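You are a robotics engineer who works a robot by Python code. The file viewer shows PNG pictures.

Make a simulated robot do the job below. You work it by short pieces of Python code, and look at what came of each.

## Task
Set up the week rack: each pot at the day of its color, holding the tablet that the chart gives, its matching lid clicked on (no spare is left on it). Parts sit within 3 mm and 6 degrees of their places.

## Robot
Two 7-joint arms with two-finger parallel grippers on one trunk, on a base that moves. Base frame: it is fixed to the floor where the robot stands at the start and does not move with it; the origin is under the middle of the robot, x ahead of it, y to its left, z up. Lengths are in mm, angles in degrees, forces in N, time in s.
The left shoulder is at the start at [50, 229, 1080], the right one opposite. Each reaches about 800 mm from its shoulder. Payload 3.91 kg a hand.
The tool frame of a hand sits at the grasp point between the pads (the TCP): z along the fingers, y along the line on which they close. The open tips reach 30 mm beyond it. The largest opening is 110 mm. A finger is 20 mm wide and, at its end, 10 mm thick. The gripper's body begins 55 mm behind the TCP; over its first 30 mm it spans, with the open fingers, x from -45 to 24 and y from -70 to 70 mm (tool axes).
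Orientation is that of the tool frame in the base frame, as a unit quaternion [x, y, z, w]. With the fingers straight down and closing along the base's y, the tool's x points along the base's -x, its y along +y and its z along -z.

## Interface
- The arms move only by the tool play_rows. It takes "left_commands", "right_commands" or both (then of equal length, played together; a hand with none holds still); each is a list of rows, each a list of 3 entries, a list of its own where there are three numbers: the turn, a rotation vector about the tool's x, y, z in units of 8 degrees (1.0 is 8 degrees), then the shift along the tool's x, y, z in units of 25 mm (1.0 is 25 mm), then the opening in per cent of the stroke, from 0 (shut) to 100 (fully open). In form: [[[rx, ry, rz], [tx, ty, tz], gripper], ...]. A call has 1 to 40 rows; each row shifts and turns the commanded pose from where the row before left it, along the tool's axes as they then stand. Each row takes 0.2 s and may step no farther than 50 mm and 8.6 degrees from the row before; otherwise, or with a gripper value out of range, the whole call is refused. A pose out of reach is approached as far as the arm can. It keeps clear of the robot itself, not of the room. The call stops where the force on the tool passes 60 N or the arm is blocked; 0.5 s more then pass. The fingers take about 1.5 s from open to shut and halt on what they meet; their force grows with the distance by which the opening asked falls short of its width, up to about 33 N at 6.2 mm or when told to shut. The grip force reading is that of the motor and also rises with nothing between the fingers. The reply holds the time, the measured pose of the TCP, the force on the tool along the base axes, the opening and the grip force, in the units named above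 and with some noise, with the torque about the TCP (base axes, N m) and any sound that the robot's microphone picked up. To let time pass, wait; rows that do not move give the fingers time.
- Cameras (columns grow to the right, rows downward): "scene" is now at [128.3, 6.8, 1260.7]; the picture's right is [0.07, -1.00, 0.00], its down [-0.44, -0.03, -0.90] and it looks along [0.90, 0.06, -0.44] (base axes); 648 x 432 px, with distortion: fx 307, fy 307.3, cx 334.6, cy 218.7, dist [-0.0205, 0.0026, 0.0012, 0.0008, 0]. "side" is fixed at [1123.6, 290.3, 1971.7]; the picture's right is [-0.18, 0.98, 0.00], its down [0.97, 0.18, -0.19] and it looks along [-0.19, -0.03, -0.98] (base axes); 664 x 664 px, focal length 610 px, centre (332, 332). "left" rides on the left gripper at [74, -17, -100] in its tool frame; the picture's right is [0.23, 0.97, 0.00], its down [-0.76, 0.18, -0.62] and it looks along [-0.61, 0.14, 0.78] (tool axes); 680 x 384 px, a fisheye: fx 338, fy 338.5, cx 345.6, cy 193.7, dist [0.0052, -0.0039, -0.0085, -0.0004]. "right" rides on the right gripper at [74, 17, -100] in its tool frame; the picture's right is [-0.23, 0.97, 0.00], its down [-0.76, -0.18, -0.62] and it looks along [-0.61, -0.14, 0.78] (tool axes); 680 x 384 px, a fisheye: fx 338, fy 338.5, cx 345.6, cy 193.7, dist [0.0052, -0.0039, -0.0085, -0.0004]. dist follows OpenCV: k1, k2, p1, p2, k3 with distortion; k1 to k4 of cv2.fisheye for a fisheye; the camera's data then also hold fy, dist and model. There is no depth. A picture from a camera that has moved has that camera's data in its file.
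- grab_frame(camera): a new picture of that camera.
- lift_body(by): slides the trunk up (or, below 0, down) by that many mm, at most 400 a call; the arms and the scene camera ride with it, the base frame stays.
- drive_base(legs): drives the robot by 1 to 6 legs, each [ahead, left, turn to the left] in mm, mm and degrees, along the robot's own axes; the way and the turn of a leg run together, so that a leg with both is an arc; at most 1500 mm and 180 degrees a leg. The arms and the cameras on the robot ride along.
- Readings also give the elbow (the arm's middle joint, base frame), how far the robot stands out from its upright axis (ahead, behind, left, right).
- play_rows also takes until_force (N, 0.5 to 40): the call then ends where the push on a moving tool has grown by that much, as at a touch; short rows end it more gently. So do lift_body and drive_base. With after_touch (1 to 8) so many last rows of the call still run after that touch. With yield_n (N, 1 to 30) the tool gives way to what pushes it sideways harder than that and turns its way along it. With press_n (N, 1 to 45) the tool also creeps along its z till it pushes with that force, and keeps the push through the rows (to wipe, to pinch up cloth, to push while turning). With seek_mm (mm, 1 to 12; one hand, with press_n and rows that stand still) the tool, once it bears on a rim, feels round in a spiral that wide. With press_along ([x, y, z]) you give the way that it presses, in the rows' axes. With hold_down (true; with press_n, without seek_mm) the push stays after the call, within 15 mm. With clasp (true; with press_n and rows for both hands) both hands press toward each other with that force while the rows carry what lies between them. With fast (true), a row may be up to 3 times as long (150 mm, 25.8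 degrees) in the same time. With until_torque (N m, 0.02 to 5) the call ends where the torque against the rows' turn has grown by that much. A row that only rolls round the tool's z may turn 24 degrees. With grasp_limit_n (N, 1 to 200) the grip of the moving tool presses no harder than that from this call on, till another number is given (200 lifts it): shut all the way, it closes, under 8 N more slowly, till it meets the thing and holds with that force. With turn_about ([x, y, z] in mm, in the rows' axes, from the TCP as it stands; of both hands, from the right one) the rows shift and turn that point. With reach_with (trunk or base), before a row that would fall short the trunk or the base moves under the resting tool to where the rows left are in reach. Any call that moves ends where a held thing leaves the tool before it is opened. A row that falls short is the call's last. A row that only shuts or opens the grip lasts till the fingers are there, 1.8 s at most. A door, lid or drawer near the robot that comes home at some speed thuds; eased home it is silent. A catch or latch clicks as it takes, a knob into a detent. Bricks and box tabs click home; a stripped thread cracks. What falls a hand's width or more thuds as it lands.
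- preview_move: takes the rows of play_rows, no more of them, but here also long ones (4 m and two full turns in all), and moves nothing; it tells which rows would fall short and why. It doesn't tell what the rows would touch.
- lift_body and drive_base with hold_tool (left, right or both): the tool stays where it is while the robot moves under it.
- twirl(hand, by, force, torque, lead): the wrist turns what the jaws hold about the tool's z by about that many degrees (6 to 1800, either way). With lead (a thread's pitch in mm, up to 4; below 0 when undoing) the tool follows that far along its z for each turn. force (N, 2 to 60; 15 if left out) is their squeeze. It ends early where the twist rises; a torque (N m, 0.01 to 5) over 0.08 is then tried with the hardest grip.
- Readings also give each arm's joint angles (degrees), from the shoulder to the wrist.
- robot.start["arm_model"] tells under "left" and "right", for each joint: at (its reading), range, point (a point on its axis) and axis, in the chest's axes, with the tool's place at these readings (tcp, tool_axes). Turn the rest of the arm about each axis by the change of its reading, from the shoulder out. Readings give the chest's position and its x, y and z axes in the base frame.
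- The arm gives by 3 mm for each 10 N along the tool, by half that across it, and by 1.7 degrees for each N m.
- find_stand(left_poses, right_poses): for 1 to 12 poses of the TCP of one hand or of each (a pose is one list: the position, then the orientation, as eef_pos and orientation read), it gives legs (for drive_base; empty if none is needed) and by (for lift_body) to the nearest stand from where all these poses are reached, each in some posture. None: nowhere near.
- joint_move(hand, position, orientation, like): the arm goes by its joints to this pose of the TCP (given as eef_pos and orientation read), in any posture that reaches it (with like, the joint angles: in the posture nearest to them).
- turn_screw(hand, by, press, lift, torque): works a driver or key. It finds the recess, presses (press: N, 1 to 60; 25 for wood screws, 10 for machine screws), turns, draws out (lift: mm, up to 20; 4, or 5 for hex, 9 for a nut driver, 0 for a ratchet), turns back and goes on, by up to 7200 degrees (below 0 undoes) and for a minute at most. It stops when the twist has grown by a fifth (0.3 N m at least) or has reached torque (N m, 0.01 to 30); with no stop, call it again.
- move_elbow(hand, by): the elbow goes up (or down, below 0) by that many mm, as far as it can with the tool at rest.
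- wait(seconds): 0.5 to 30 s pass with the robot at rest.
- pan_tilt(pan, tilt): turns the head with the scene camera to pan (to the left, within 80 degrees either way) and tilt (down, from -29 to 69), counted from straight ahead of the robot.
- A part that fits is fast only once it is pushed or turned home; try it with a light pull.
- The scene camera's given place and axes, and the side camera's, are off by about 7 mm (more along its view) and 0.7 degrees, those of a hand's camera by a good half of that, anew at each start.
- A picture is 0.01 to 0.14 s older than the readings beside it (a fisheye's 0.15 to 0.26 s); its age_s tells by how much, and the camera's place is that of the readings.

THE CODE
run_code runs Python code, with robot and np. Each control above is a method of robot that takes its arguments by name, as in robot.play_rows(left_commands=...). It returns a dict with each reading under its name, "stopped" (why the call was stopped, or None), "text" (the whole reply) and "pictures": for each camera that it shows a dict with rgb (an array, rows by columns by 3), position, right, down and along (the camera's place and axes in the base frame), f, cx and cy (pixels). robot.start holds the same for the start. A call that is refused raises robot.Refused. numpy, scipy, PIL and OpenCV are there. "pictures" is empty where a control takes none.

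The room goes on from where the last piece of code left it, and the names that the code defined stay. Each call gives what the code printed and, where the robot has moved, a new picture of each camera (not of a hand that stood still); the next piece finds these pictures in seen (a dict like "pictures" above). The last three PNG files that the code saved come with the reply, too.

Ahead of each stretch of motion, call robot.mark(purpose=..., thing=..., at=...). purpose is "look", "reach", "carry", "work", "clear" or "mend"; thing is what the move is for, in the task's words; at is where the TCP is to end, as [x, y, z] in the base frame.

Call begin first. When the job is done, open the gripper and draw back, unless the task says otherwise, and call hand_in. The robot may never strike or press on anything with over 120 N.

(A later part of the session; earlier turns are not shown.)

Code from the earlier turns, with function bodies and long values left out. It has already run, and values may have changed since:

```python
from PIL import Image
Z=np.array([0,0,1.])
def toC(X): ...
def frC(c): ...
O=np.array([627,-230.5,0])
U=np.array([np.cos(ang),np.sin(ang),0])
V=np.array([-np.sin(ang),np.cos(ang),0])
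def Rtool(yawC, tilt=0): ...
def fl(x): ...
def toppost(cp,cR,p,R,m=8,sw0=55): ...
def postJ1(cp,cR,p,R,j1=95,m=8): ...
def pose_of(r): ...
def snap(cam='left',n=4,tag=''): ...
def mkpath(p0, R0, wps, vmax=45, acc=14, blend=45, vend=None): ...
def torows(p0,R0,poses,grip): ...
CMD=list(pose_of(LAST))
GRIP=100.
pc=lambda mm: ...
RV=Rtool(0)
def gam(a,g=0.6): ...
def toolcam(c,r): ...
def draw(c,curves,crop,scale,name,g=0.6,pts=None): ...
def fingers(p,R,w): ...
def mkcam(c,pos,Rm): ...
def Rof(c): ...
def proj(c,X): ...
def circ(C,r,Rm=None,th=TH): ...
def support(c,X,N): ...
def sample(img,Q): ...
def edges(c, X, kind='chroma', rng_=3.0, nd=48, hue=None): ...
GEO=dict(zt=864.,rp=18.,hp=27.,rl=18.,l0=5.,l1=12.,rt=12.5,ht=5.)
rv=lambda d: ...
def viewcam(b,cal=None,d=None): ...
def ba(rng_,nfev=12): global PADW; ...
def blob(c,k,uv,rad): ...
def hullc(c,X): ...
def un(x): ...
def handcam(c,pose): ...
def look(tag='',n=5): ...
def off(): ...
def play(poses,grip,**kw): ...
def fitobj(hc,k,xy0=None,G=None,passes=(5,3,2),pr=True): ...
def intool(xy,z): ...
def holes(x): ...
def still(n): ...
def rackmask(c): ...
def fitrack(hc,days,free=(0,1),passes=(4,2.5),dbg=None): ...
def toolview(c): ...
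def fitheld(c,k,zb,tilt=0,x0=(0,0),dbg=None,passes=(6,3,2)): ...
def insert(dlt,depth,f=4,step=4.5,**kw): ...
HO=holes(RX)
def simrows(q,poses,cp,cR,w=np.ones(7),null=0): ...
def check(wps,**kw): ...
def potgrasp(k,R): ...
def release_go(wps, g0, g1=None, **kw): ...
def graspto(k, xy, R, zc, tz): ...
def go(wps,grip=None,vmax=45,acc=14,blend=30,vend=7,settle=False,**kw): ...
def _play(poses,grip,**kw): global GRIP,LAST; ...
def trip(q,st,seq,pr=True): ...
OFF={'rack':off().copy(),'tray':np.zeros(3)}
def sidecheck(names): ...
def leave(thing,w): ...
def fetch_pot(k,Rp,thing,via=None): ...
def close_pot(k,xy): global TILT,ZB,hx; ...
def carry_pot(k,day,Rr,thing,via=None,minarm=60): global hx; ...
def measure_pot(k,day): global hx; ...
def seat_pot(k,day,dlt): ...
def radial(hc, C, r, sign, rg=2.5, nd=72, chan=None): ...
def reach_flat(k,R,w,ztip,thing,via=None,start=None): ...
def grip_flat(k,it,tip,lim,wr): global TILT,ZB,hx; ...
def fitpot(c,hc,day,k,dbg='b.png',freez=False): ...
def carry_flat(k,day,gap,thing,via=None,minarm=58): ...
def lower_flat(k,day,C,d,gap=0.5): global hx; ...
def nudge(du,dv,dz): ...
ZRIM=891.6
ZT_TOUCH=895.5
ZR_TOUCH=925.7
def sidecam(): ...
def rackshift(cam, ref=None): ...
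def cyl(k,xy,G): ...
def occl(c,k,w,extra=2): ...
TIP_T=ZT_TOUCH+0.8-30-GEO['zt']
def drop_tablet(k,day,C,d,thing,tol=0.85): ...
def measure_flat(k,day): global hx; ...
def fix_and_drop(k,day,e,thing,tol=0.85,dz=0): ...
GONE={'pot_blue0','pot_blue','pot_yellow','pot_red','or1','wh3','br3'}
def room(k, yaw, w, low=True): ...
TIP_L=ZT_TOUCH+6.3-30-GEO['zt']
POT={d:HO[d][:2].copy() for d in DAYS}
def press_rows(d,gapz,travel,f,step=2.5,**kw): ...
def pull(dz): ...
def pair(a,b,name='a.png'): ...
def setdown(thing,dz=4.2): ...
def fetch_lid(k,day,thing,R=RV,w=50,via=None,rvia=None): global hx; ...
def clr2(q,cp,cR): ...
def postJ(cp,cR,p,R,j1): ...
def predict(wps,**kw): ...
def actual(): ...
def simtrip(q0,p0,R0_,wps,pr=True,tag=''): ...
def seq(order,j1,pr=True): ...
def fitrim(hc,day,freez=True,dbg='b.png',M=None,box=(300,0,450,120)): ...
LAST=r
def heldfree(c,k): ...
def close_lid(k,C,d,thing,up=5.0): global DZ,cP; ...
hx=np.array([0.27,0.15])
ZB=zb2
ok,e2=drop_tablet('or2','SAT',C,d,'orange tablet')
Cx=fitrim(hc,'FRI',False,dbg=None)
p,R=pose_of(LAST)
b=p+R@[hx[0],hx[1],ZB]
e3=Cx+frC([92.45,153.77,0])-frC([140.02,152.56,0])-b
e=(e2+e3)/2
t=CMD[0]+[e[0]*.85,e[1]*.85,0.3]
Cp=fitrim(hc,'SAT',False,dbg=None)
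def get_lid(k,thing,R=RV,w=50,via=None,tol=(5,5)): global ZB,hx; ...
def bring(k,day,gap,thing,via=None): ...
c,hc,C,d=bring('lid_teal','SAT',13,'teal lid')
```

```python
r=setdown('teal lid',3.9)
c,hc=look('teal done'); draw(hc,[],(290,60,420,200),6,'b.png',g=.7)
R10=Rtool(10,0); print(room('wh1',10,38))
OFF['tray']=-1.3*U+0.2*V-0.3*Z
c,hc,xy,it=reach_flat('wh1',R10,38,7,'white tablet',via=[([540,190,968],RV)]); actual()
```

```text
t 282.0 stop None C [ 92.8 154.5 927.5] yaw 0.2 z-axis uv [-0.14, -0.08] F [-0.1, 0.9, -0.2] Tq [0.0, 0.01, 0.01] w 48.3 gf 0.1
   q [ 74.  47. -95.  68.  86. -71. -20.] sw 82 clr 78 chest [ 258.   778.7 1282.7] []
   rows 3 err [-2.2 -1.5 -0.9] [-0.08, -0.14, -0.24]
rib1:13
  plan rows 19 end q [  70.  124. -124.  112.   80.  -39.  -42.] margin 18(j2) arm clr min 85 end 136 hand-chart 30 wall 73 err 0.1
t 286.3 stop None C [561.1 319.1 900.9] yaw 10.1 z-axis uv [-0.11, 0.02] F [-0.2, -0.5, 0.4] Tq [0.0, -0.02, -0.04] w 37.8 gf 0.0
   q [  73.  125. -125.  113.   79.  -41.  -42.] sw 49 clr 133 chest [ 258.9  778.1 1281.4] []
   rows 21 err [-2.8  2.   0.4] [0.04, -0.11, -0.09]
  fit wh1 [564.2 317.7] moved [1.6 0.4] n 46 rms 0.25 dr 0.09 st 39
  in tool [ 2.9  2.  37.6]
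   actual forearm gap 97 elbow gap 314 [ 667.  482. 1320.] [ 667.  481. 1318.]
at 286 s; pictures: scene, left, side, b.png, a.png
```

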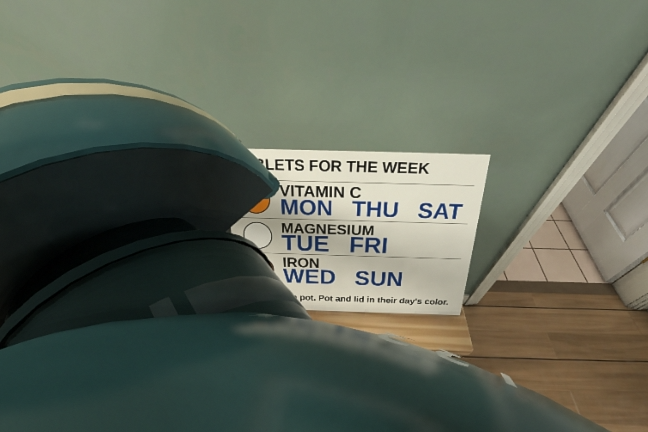

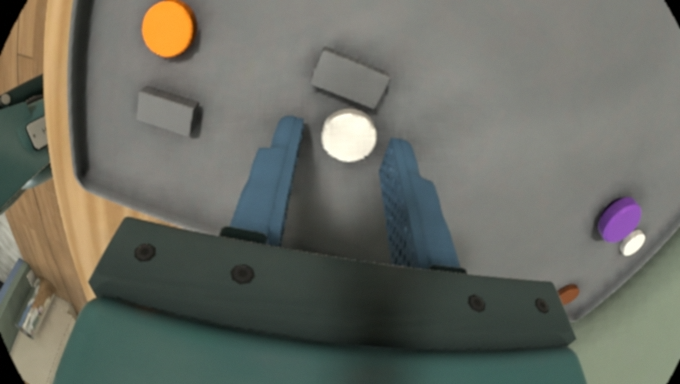

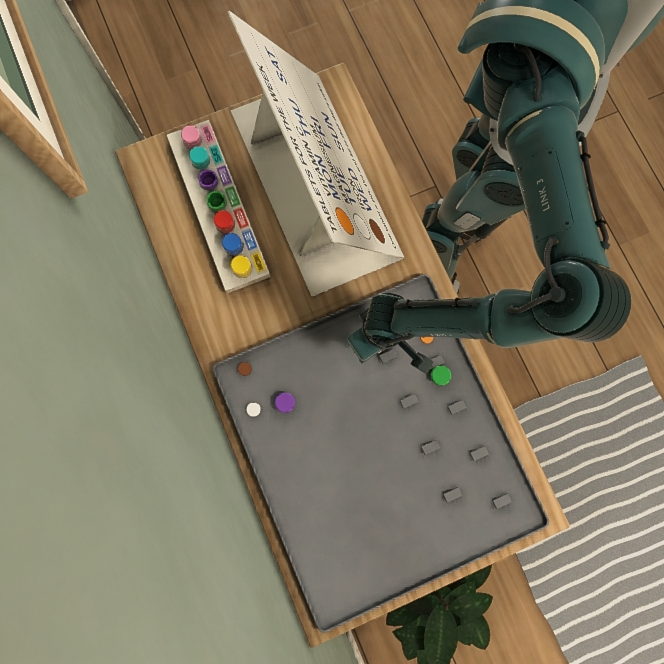

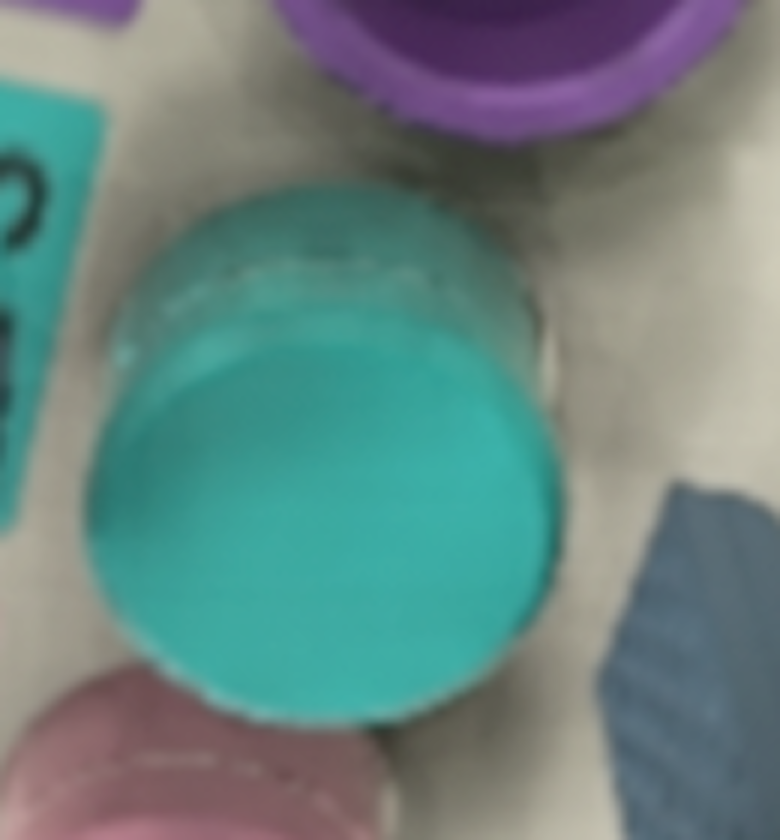

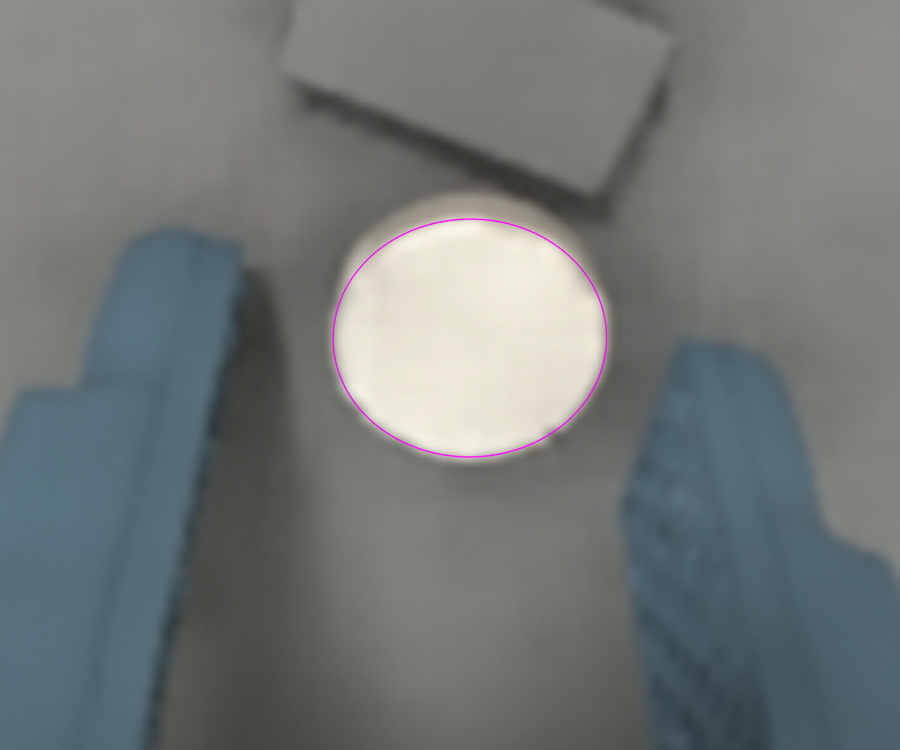

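```python
it2=it.copy(); it2[0]-=0.4
c,hc=grip_flat('wh1',it2,TIP_T+.1,10,(22,26)); hx[1]=0.15; GONE.add('wh1')
Image.open('a.png').save('c.png')
zb2=max(.5*(ZB+CMD[0][2]-GEO['zt']),32.4); ZB=zb2; hx=np.array([0.3,0.15]); print(ZB,hx)
POT['FRI']=HO['FRI'][:2]+(0.9*U+0.7*V)[:2]; OFF['rack']=-1.8*U-0.9*V-0.3*Z
assert LAST['left_ft_force'][2]<3
c,hc,C,d=bring('wh1','FRI',8.5,'white tablet',via=[([540,190,968],RV)]); fitrim(hc,'THU',True,dbg=None); fitrim(hc,'THU',False,dbg=None)
```

```text
t 288.4 stop None C [562.8 314.9 895.7] yaw 10.1 z-axis uv [-0.14, -0.09] F [-0.2, -0.4, 0.3] Tq [-0.01, 0.01, 0.01] w 24.2 gf 8.4
   q [  73.  124. -126.  112.   79.  -40.  -42.] sw 48 clr 136 chest [ 259.   778.  1281.4] []
   rows 3 err [-3.8 -0.7 -0.4] [-0.06, -0.15, -0.09]
  held wh1 [0.04, 0.12] dr 0.60 rms 0.52 n 39 st 31
  ZB 32.5
32.62938983965188 [0.3 0.1]
  plan rows 18 end q [ 74.  56. -97.  76.  86. -68. -20.] margin 17(j2) arm clr min 81 end 81 hand-chart 32 wall 72 err 0.0
   forearm gap min 45 end 45 | elbow gap min 46 end 46 | elbow end [ 397.  268. 1226.]
  plan rows 18 end q [ 74.  56. -97.  76.  86. -68. -20.] margin 17(j2) arm clr min 81 end 81 hand-chart 32 wall 72 err 0.0
t 292.5 stop None C [139.1 154.  934.3] yaw 0.1 z-axis uv [-0.18, -0.19] F [0.2, -0.6, 0.4] Tq [-0.02, -0.03, 0.05] w 24.2 gf 7.9
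   q [ 74.  56. -96.  76.  85. -70. -19.] sw 80 clr 85 chest [ 259.3  778.2 1282.6] []
   rows 20 err [-2.8 -0.5  1.3] [-0.19, -0.18, -0.13]
  held wh1 [0.01, 0.12] dr 0.92 rms 0.35 n 40 st 34
  slip [-0.3 -0. ]
  pot FRI [140.56, 154.3, 891.6] vs hole [1.  1.5] [(25, -0.12, 0.44), (1, 0.27, 0.0), (23, -0.06, 0.09)]
  pot-part [1.53, 0.57, -10.07]
   actual forearm gap 49 elbow gap 50 [ 398.  268. 1229.] [ 398.  266. 1229.]
  rim THU [187.59, 152.55, 891.24] vs hole [1.  1.6] [(65, 0.0, 0.24), (44, -0.02, 0.19)]
  rim THU [187.68, 152.61, 891.6] vs hole [1.1 1.6] [(65, 0.07, 0.26), (44, 0.05, 0.2)]
at 293 s; pictures: scene, left, side, c.png, a.png, b.png
```

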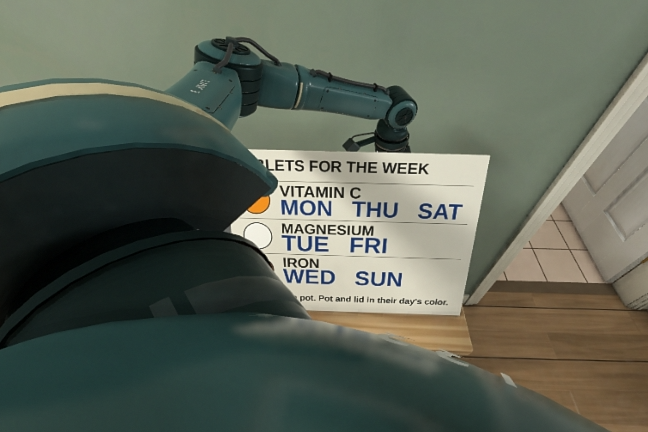

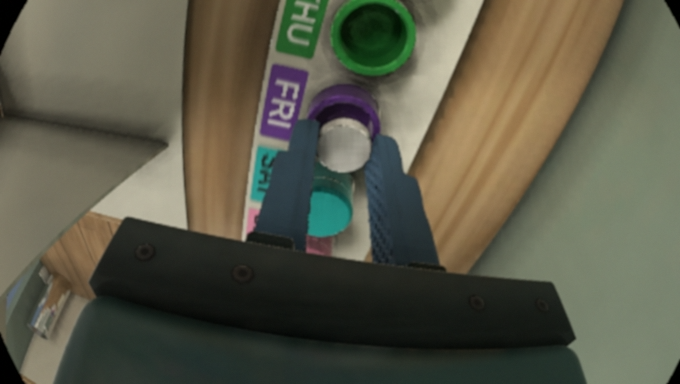

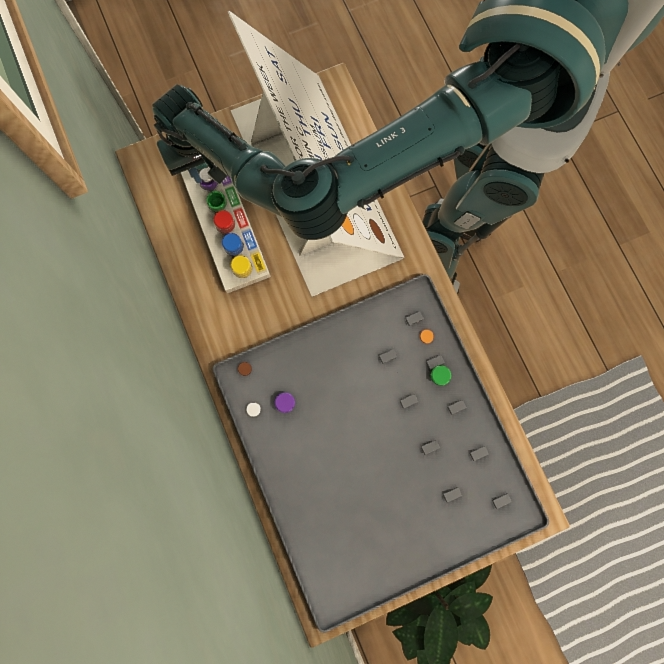

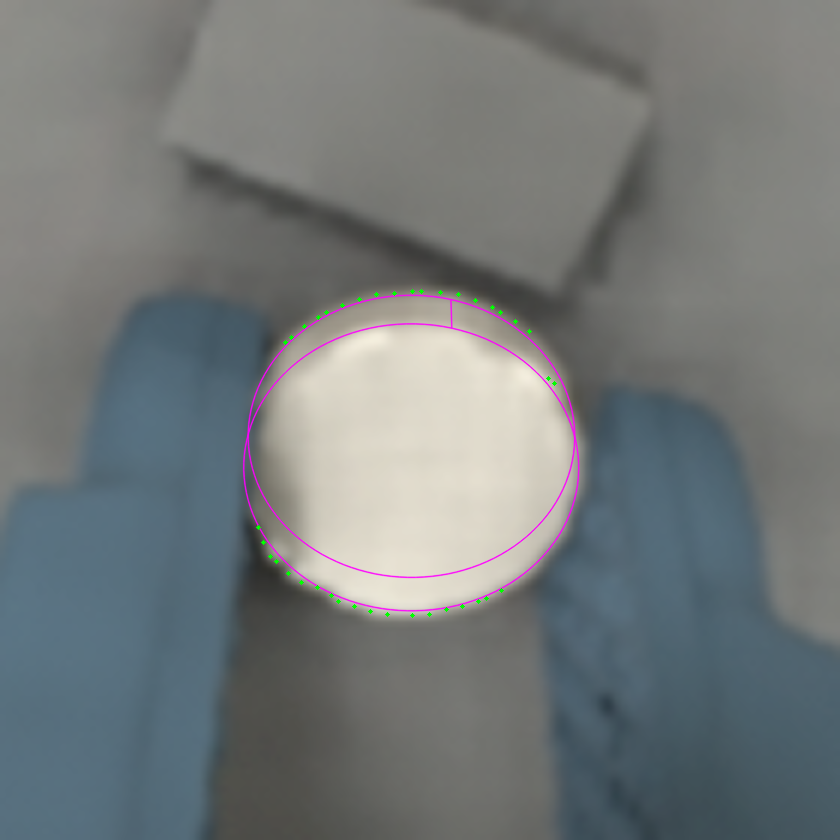

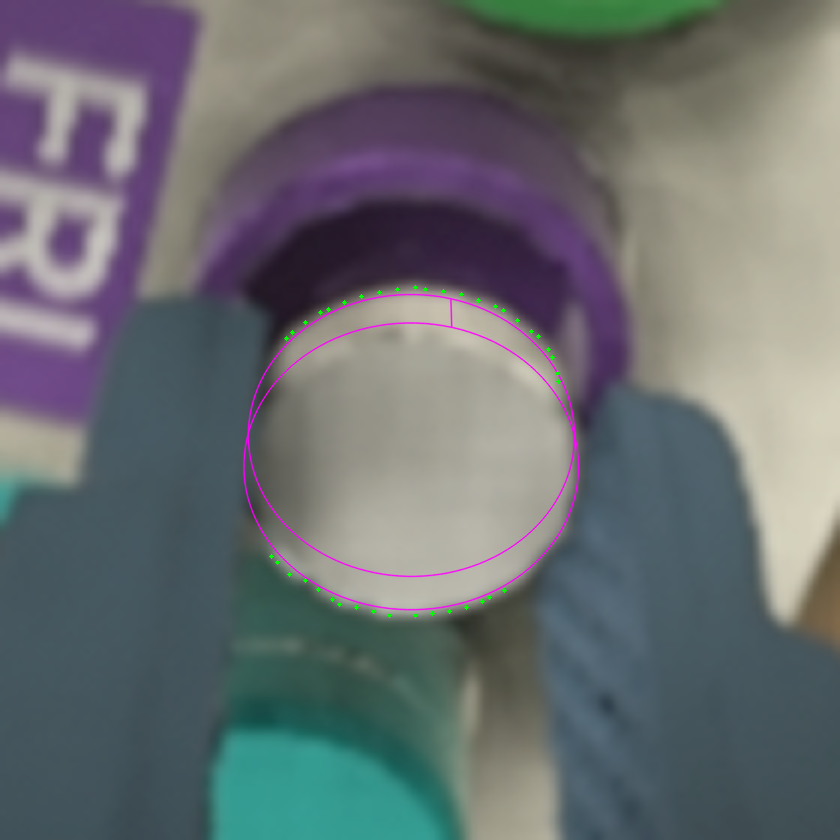

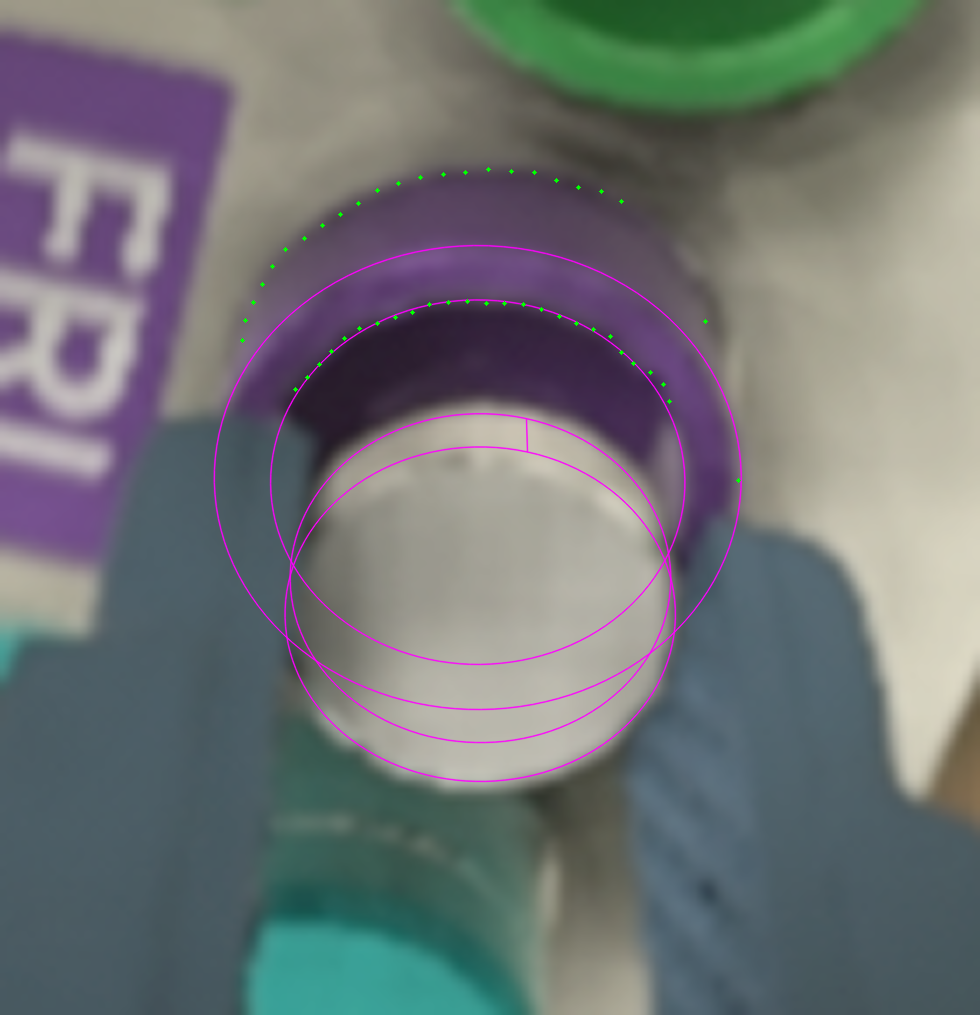

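```python
d=0.8*U-0.25*V-9.8*Z
ok,e2=drop_tablet('wh1','FRI',C,d,'white tablet',tol=1.0); actual()
if ok:
    c,hc=look('FRI open'); Cp=fitrim(hc,'FRI',True,dbg=None); Cp=fitrim(hc,'FRI',False,dbg=None); POT['FRI']=Cp[:2]
```

```text
t 293.6 stop None C [140.6 154.  927.1] yaw 0.1 z-axis uv [-0.18, -0.19] F [-0.1, -0.4, 0.7] Tq [0.01, -0.03, 0.01] w 24.2 gf 8.6
   q [ 73.  56. -96.  76.  85. -69. -20.] sw 80 clr 81 chest [ 259.4  778.3 1282.6] []
   rows 5 err [-2.2 -0.3  1.2] [-0.19, -0.18, -0.13]
   >> ['left_mean force: [0.2, 0.35, -0.3]']
  by reading [0.09, 0.57, -2.87]
  pot FRI [139.8, 153.43, 891.6] vs hole [0.3 0.7] [(20, -0.11, 0.21), (9, -1.05, 0.15), (20, -0.11, 0.07)]
  by picture [-0.68, -0.3, -2.87]
t 294.4 stop None C [140.5 153.9 927.2] yaw 0.1 z-axis uv [-0.18, -0.19] F [-0.2, 0.5, 0.1] Tq [0.02, 0.02, 0.02] w 40.1 gf 0.1
   q [ 73.  56. -96.  76.  85. -69. -20.] sw 80 clr 81 chest [ 259.4  778.3 1282.6] []
   rows 1 err [-2.2 -0.4  1.3] [-0.19, -0.18, -0.13]
   >> ['left_mean force: [0.08, 0.02, 0.21]']
   actual forearm gap 45 elbow gap 47 [ 397.  269. 1226.] [ 396.  267. 1226.]
  rim FRI [139.91, 153.6, 891.85] vs hole [0.4 0.8] [(46, -0.03, 0.83), (44, -0.09, 0.59)]
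  rim FRI [139.74, 153.55, 891.6] vs hole [0.2 0.8] [(46, -0.08, 0.85), (44, -0.13, 0.57)]
at 294 s; pictures: scene, left, side, b.png, c.png
```

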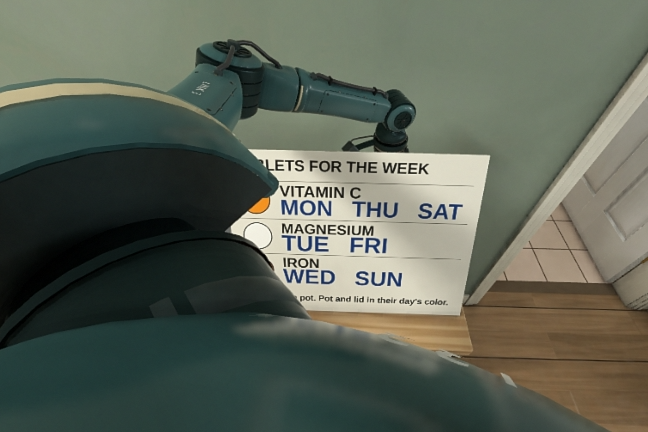

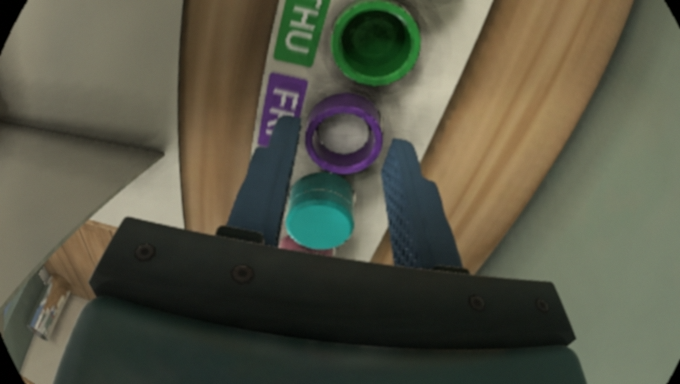

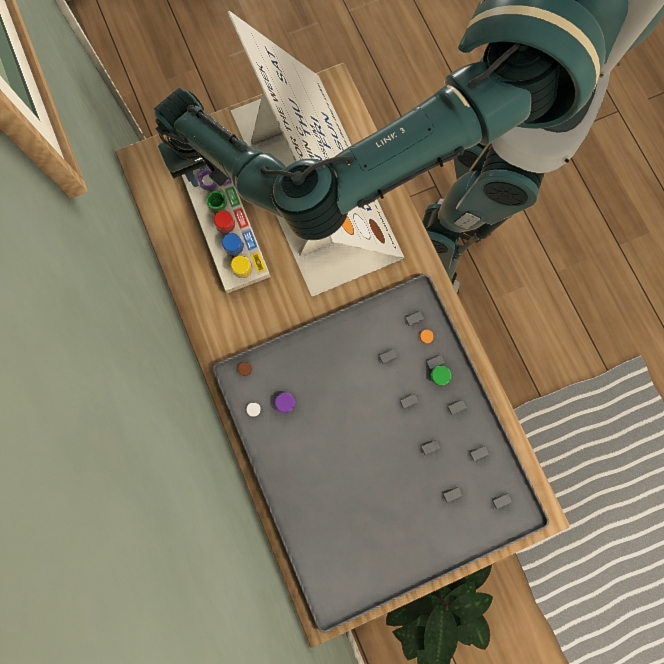

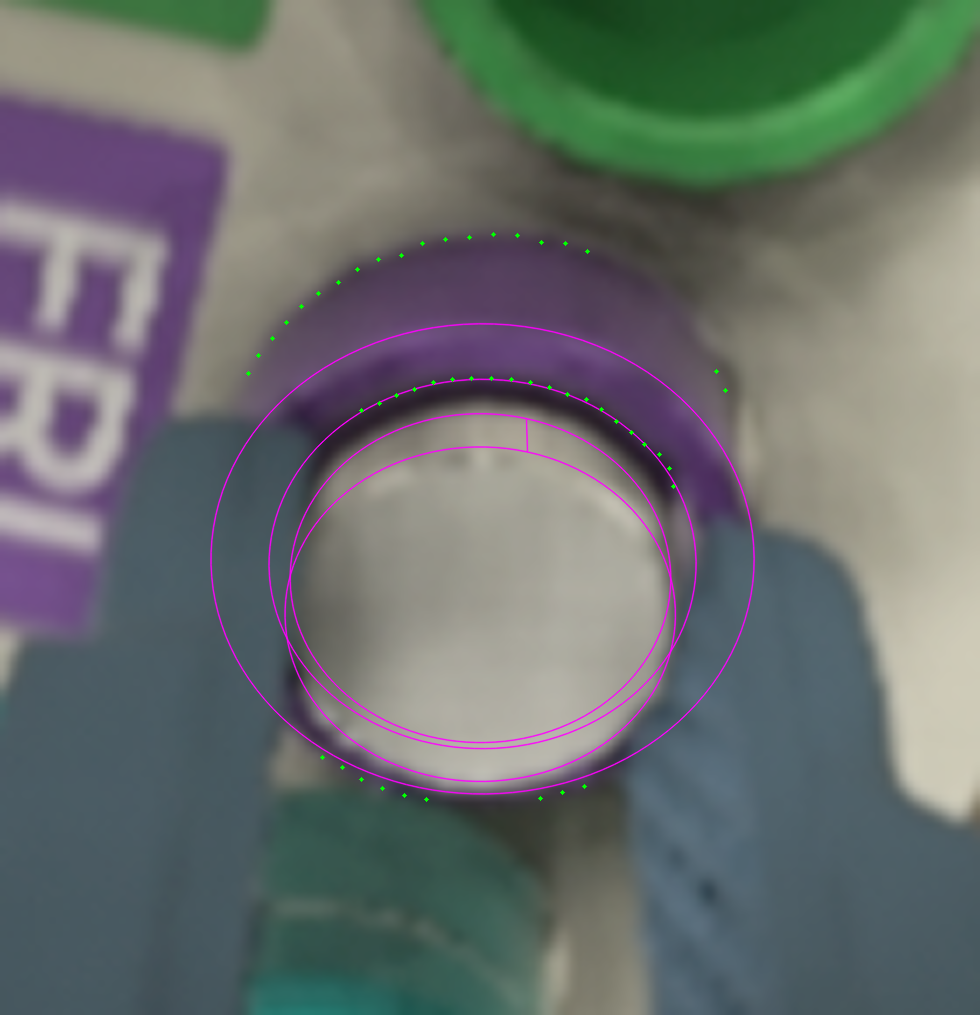

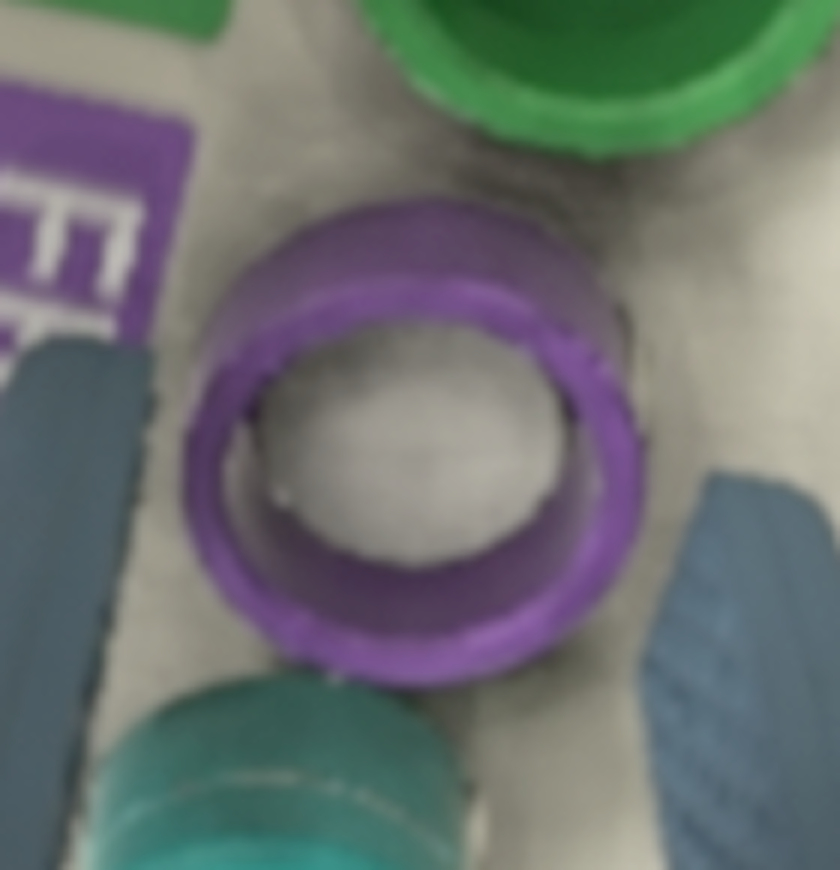

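```python
OFF['tray']=-1.8*U+0.3*V-0.2*Z; OFF['rack']=-2.1*U-0.7*V+0.2*Z
print(room('lid_purple',0,48))
get_lid('lid_purple','purple lid',w=48)
Image.open('a.png').save('c.png')
c,hc,C,d=bring('lid_purple','FRI',13,'purple lid'); fitrim(hc,'THU',True,dbg=None); fitrim(hc,'THU',False,dbg=None)
```

```text
wh2:11
  plan rows 16 end q [  72.   98. -119.   65.  117.  -50.  -85.] margin 28(j3) arm clr min 87 end 182 hand-chart 34 wall 42 err 0.1
t 298.3 stop None C [591.4 121.6 904.5] yaw 0.1 z-axis uv [-0.18, -0.19] F [-0.4, 0.7, -0.1] Tq [0.01, -0.01, 0.0] w 48.0 gf 0.0
   q [  71.   98. -118.   66.  116.  -50.  -84.] sw 48 clr 181 chest [ 259.4  778.5 1279.5] []
   rows 18 err [-1.6  1.1 -1.4] [-0.19, -0.18, -0.13]
  fit lid_purple [591.7 120.9] moved [0.4 0.1] n 45 rms 0.58 dr -0.41 st 11
  in tool [ 0.4  0.6 41.3]
t 299.7 stop None C [592.4 121.  902.6] yaw 0.1 z-axis uv [-0.18, -0.19] F [-0.6, -0.5, 1.1] Tq [-0.05, -0.05, 0.0] w 34.3 gf 25.5
   q [  71.   98. -118.   65.  117.  -50.  -84.] sw 47 clr 181 chest [ 259.4  778.4 1279.5] []
   rows 3 err [-1.   1.2 -0.8] [-0.19, -0.18, -0.13]
  held lid_purple [-1.07, 0.26] dr 0.10 rms 0.24 n 39 st 10
  ZB 39.4
  ZB 39.775481619654556 [-1.3  0.1]
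  plan rows 16 end q [ 73.  56. -94.  76.  85. -70. -20.] margin 32(j3) arm clr min 79 end 79 hand-chart 32 wall 42 err 0.1
   forearm gap min 43 end 43 | elbow gap min 43 end 43 | elbow end [ 400.  269. 1222.]
  plan rows 16 end q [ 73.  56. -94.  76.  85. -70. -20.] margin 32(j3) arm clr min 79 end 79 hand-chart 32 wall 42 err 0.1
t 303.4 stop None C [139.2 154.1 944.1] yaw 0.1 z-axis uv [-0.18, -0.19] F [-0.1, -0.4, -0.4] Tq [-0.03, -0.01, 0.0] w 34.3 gf 25.1
   q [ 75.  57. -94.  77.  85. -71. -19.] sw 81 clr 88 chest [ 260.4  778.5 1281. ] []
   rows 18 err [-4.  -0.3 -0.1] [-0.19, -0.18, -0.13]
  held lid_purple [-1.27, 0.17] dr 0.31 rms 0.25 n 36 st 10
  slip [0. 0.]
  pot FRI [140.89, 153.9, 891.6] vs hole [1.4 1.1] [(26, -0.23, 0.72), (2, 0.41, 0.07), (22, -0.04, 0.1)]
  pot-part [3.12, 0.11, -12.73]
   actual forearm gap 52 elbow gap 53 [ 403.  268. 1231.] [ 401.  270. 1228.]
  rim THU [187.58, 152.01, 890.3] vs hole [1. 1.] [(59, -0.04, 0.56), (44, 0.0, 0.25)]
  rim THU [187.94, 152.23, 891.6] vs hole [1.4 1.2] [(58, 0.17, 0.56), (44, 0.18, 0.34)]
at 303 s; pictures: scene, left, side, c.png, a.png, b.png
```

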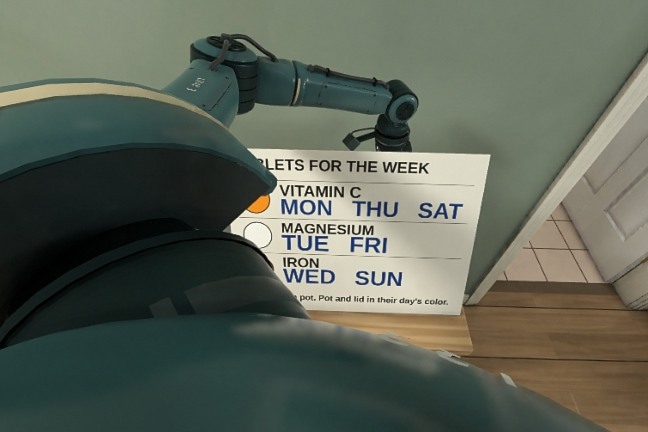

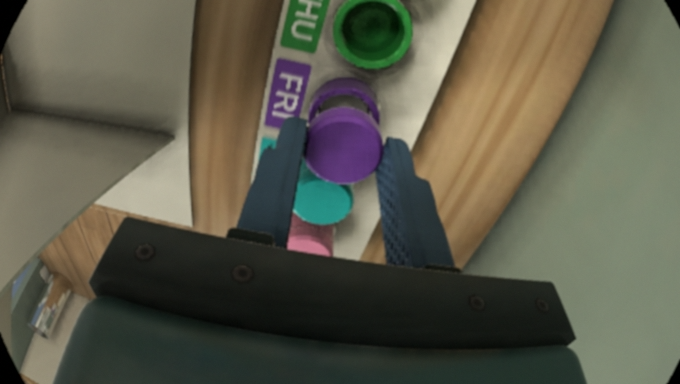

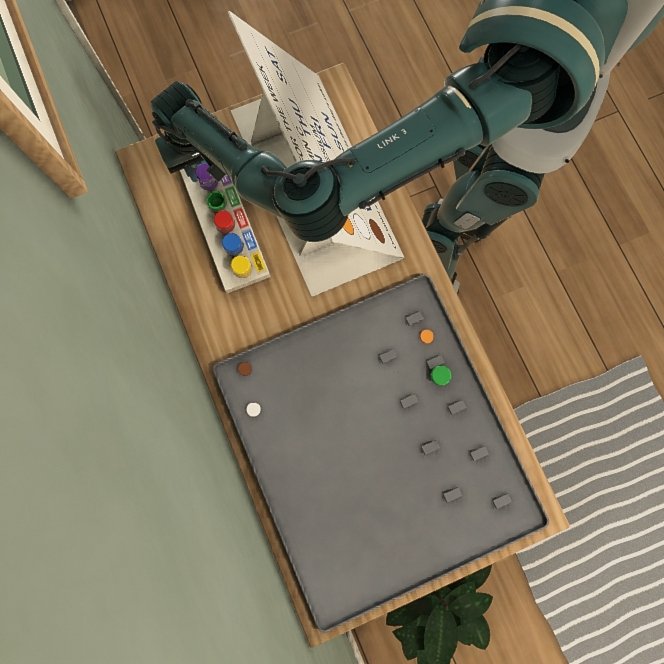

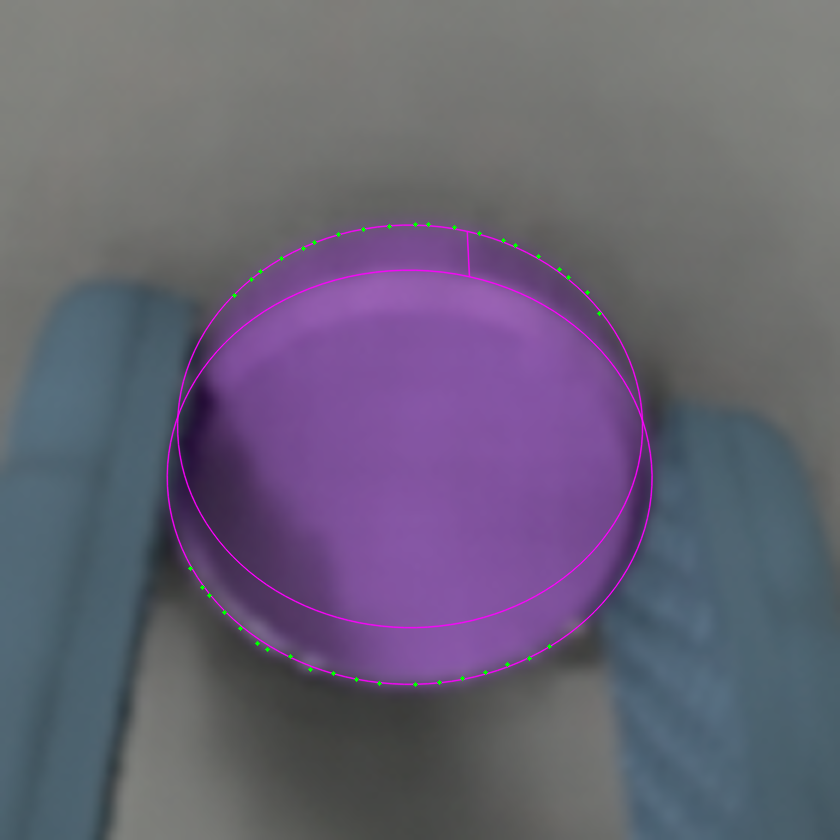

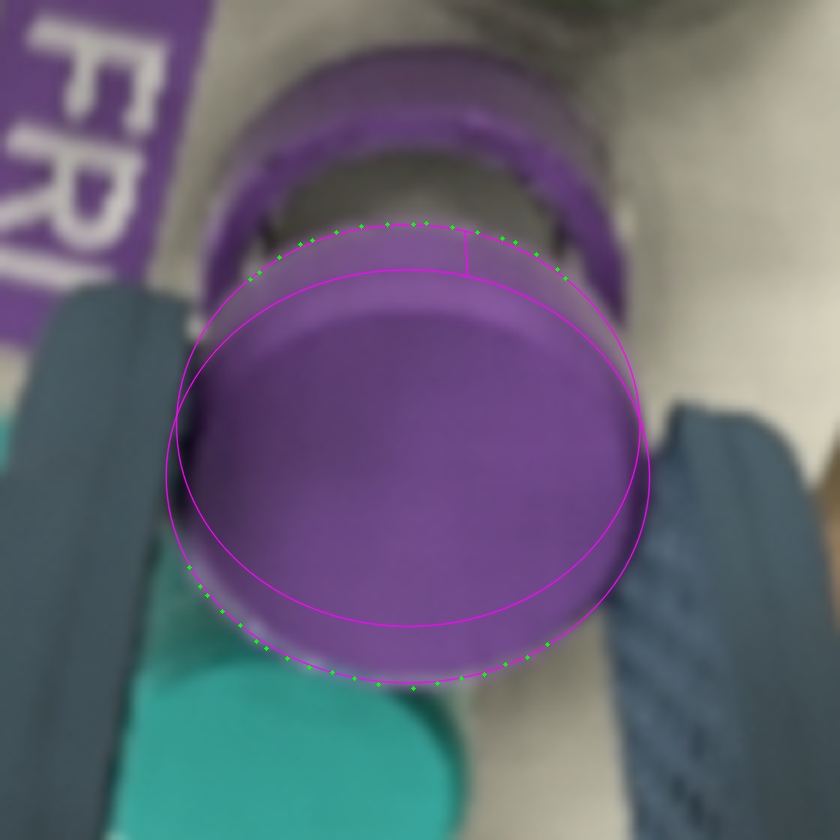

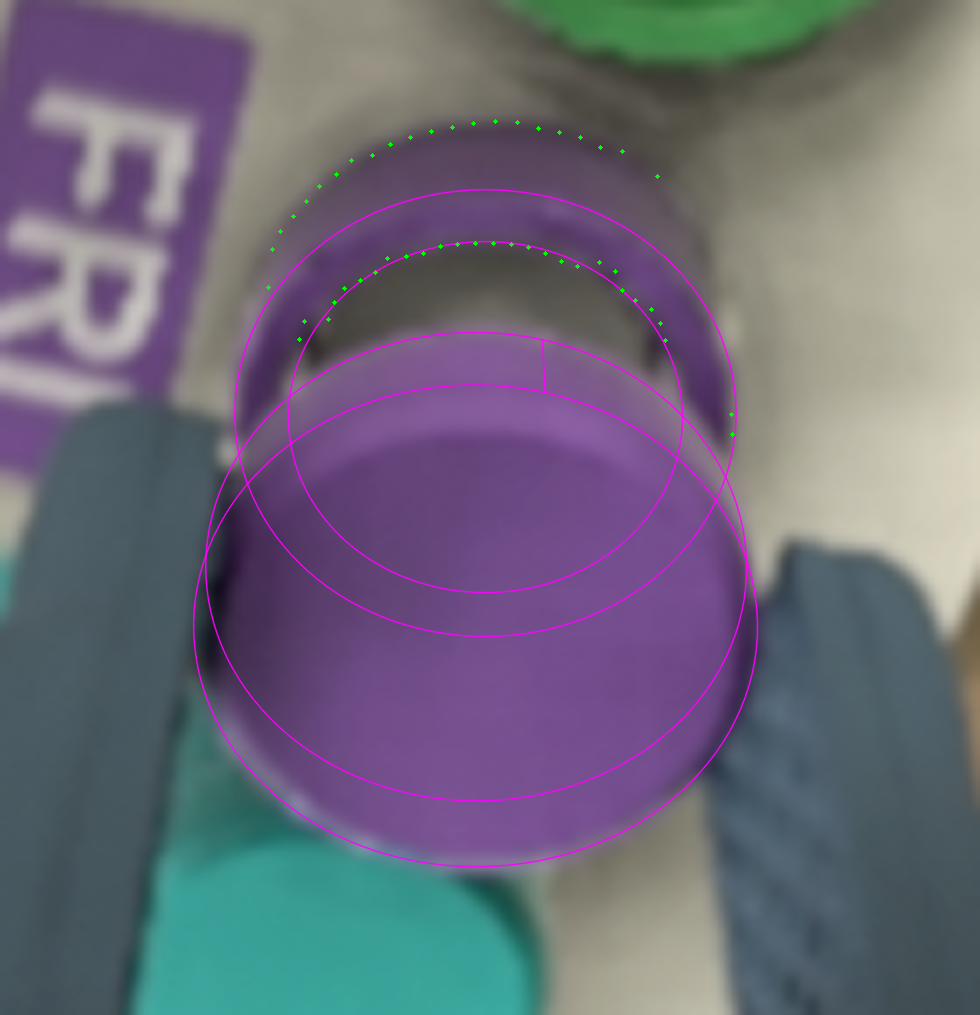

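```python
def pre_press(k,day,dl,thing,gap=3.5):
    global hx
    robot.mark(purpose='carry',thing=thing,at=fl(np.r_[POT[day],ZR_TOUCH+(ZB+GEO['zt']-ZT_TOUCH)+gap]))
    ZC=ZR_TOUCH+(ZB+GEO['zt']-ZT_TOUCH); zr=.5*(pose_of(LAST)[0][2]+CMD[0][2]-0.3); dz=ZC+gap-zr; p0=CMD[0]; lat=np.r_[dl[:2],0]
    play([(p0+lat+[0,0,dz*.5],CMD[1]),(p0+lat+[0,0,dz*.9],CMD[1])]+[(p0+lat+[0,0,dz],CMD[1])]*2,GRIP)
    c,hc=look('%s low %s'%(k,day)); C=fitpot(c,hc,day,k); p,R=pose_of(LAST); d=C-(p+R@[hx[0],hx[1],ZB]); print('  pot-part',np.round(toC(d+O),2).tolist())
    return c,hc,C,d
POT['FRI']=C[:2]
c,hc,C,d=pre_press('lid_purple','FRI',1.6*U-0.45*V,'purple lid')
Cx=fitrim(hc,'THU',False,dbg=None); fitrim(hc,'THU',True,dbg=None)
p,R=pose_of(LAST); print(toC(Cx+frC([140.7,154.1,0])-frC([187.8,152.4,0])-(p+R@[hx[0],hx[1],ZB])+O))
```

```text
t 304.3 stop None C [142.1 153.2 938.4] yaw 0.1 z-axis uv [-0.18, -0.19] F [0.8, -0.4, 0.6] Tq [-0.01, -0.01, 0.02] w 34.3 gf 25.8
   q [ 74.  57. -94.  77.  85. -71. -19.] sw 81 clr 85 chest [ 260.4  778.5 1281. ] []
   rows 4 err [-2.6 -0.7  1.5] [-0.19, -0.18, -0.13]
  pot FRI [143.08, 154.82, 891.6] vs hole [3.5 2.1] [(19, -0.13, 0.67), (6, 0.05, 0.14)]
  pot-part [2.39, 1.89, -7.03]
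  rim THU [188.04, 151.29, 891.6] vs hole [1.5 0.3] [(67, -0.23, 0.73), (44, -0.1, 0.23)]
  rim THU [188.26, 151.44, 892.39] vs hole [1.7 0.4] [(66, -0.09, 0.65), (44, 0.05, 0.25)]
[ 0.3  0.1 -7. ]
at 304 s; pictures: scene, left, side, b.png
```

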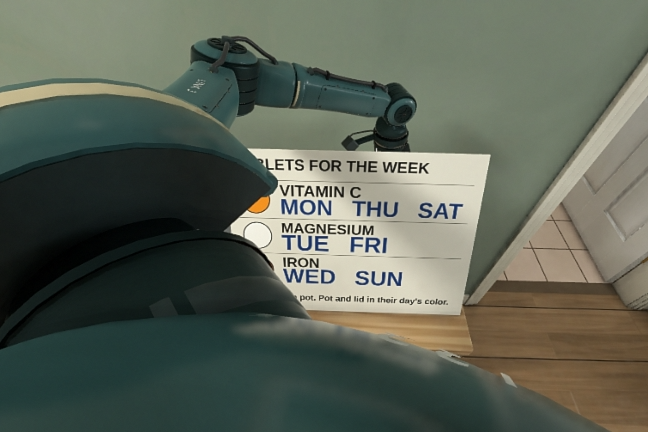

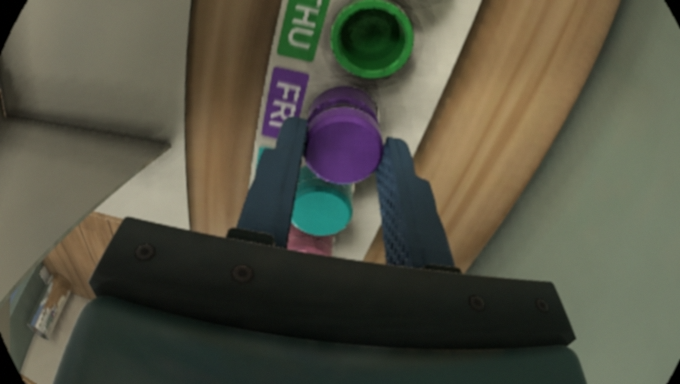

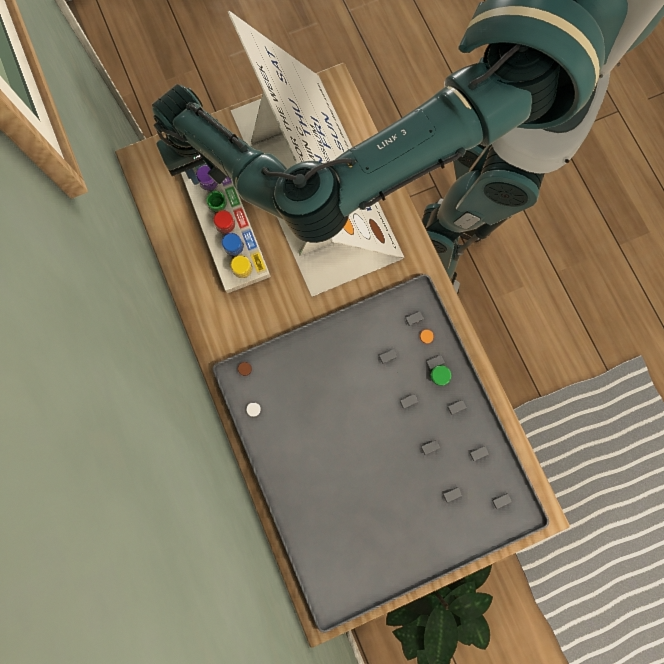

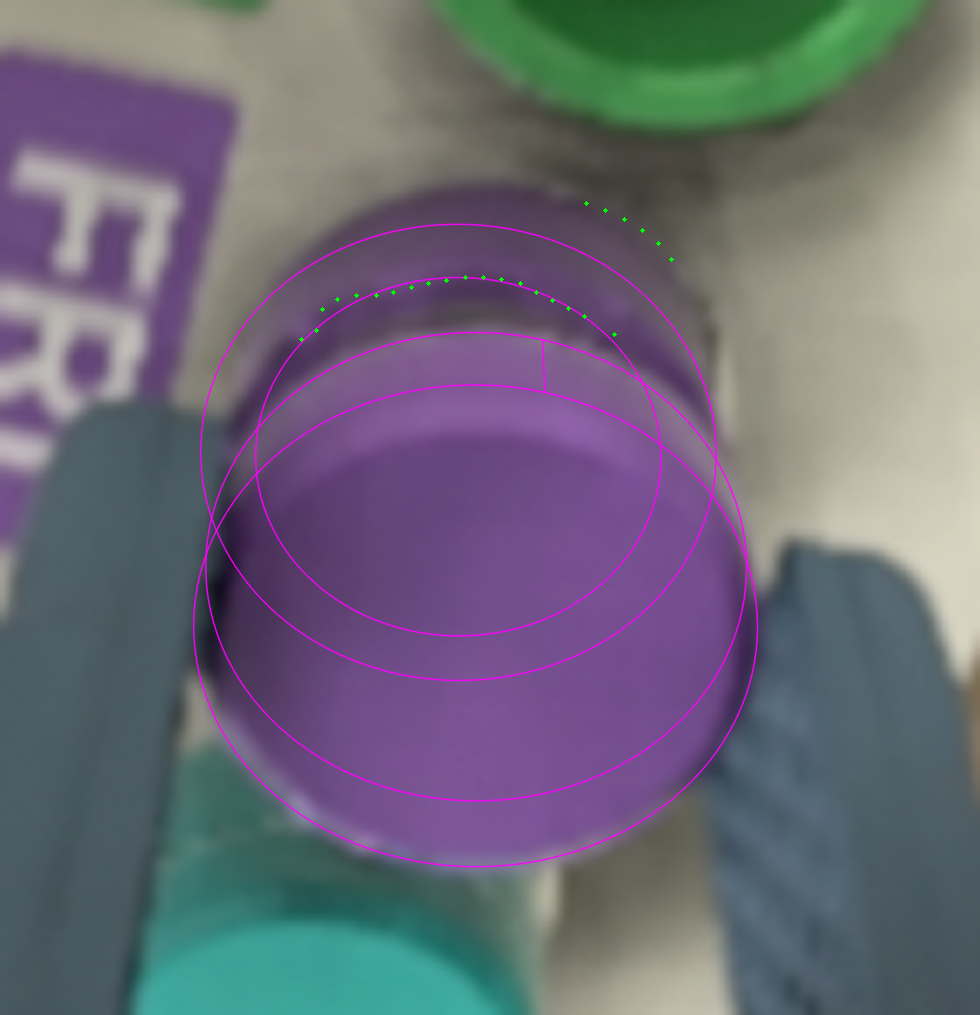

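```python
C=np.r_[POT['FRI'],ZRIM]
ok=close_lid('lid_purple',C,0.3*U-0.1*V,'purple lid'); actual()
```

```text
t 305.9 stop None C [143.2 152.6 928.6] yaw 0.3 z-axis uv [-0.24, -0.41] F [1.9, 1.4, 11.5] Tq [0.09, -0.08, 0.02] w 34.3 gf 24.8
   q [ 75.  56. -97.  76.  86. -69. -20.] sw 79 clr 81 chest [ 258.9  779.3 1276.9] [('heard', 'snap')]
   rows 6 err [-1.8 -1.3  7. ] [-0.41, -0.24, -0.27]
   >> ['heard: snap']
  sunk 4.6
t 306.9 stop None C [141.6 154.1 932.2] yaw 0.4 z-axis uv [-0.07, -0.22] F [0.1, -0.7, 0.4] Tq [-0.03, -0.02, -0.01] w 34.3 gf 25.8
   q [ 75.  56. -97.  77.  86. -70. -19.] sw 80 clr 83 chest [ 259.9  778.1 1276.8] []
   rows 4 err [-3.4  0.3 -1.8] [-0.22, -0.07, -0.38]
  raised 3.6
   actual forearm gap 47 elbow gap 48 [ 400.  268. 1227.] [ 399.  270. 1228.]
at 307 s; pictures: scene, left, side, a.png
```

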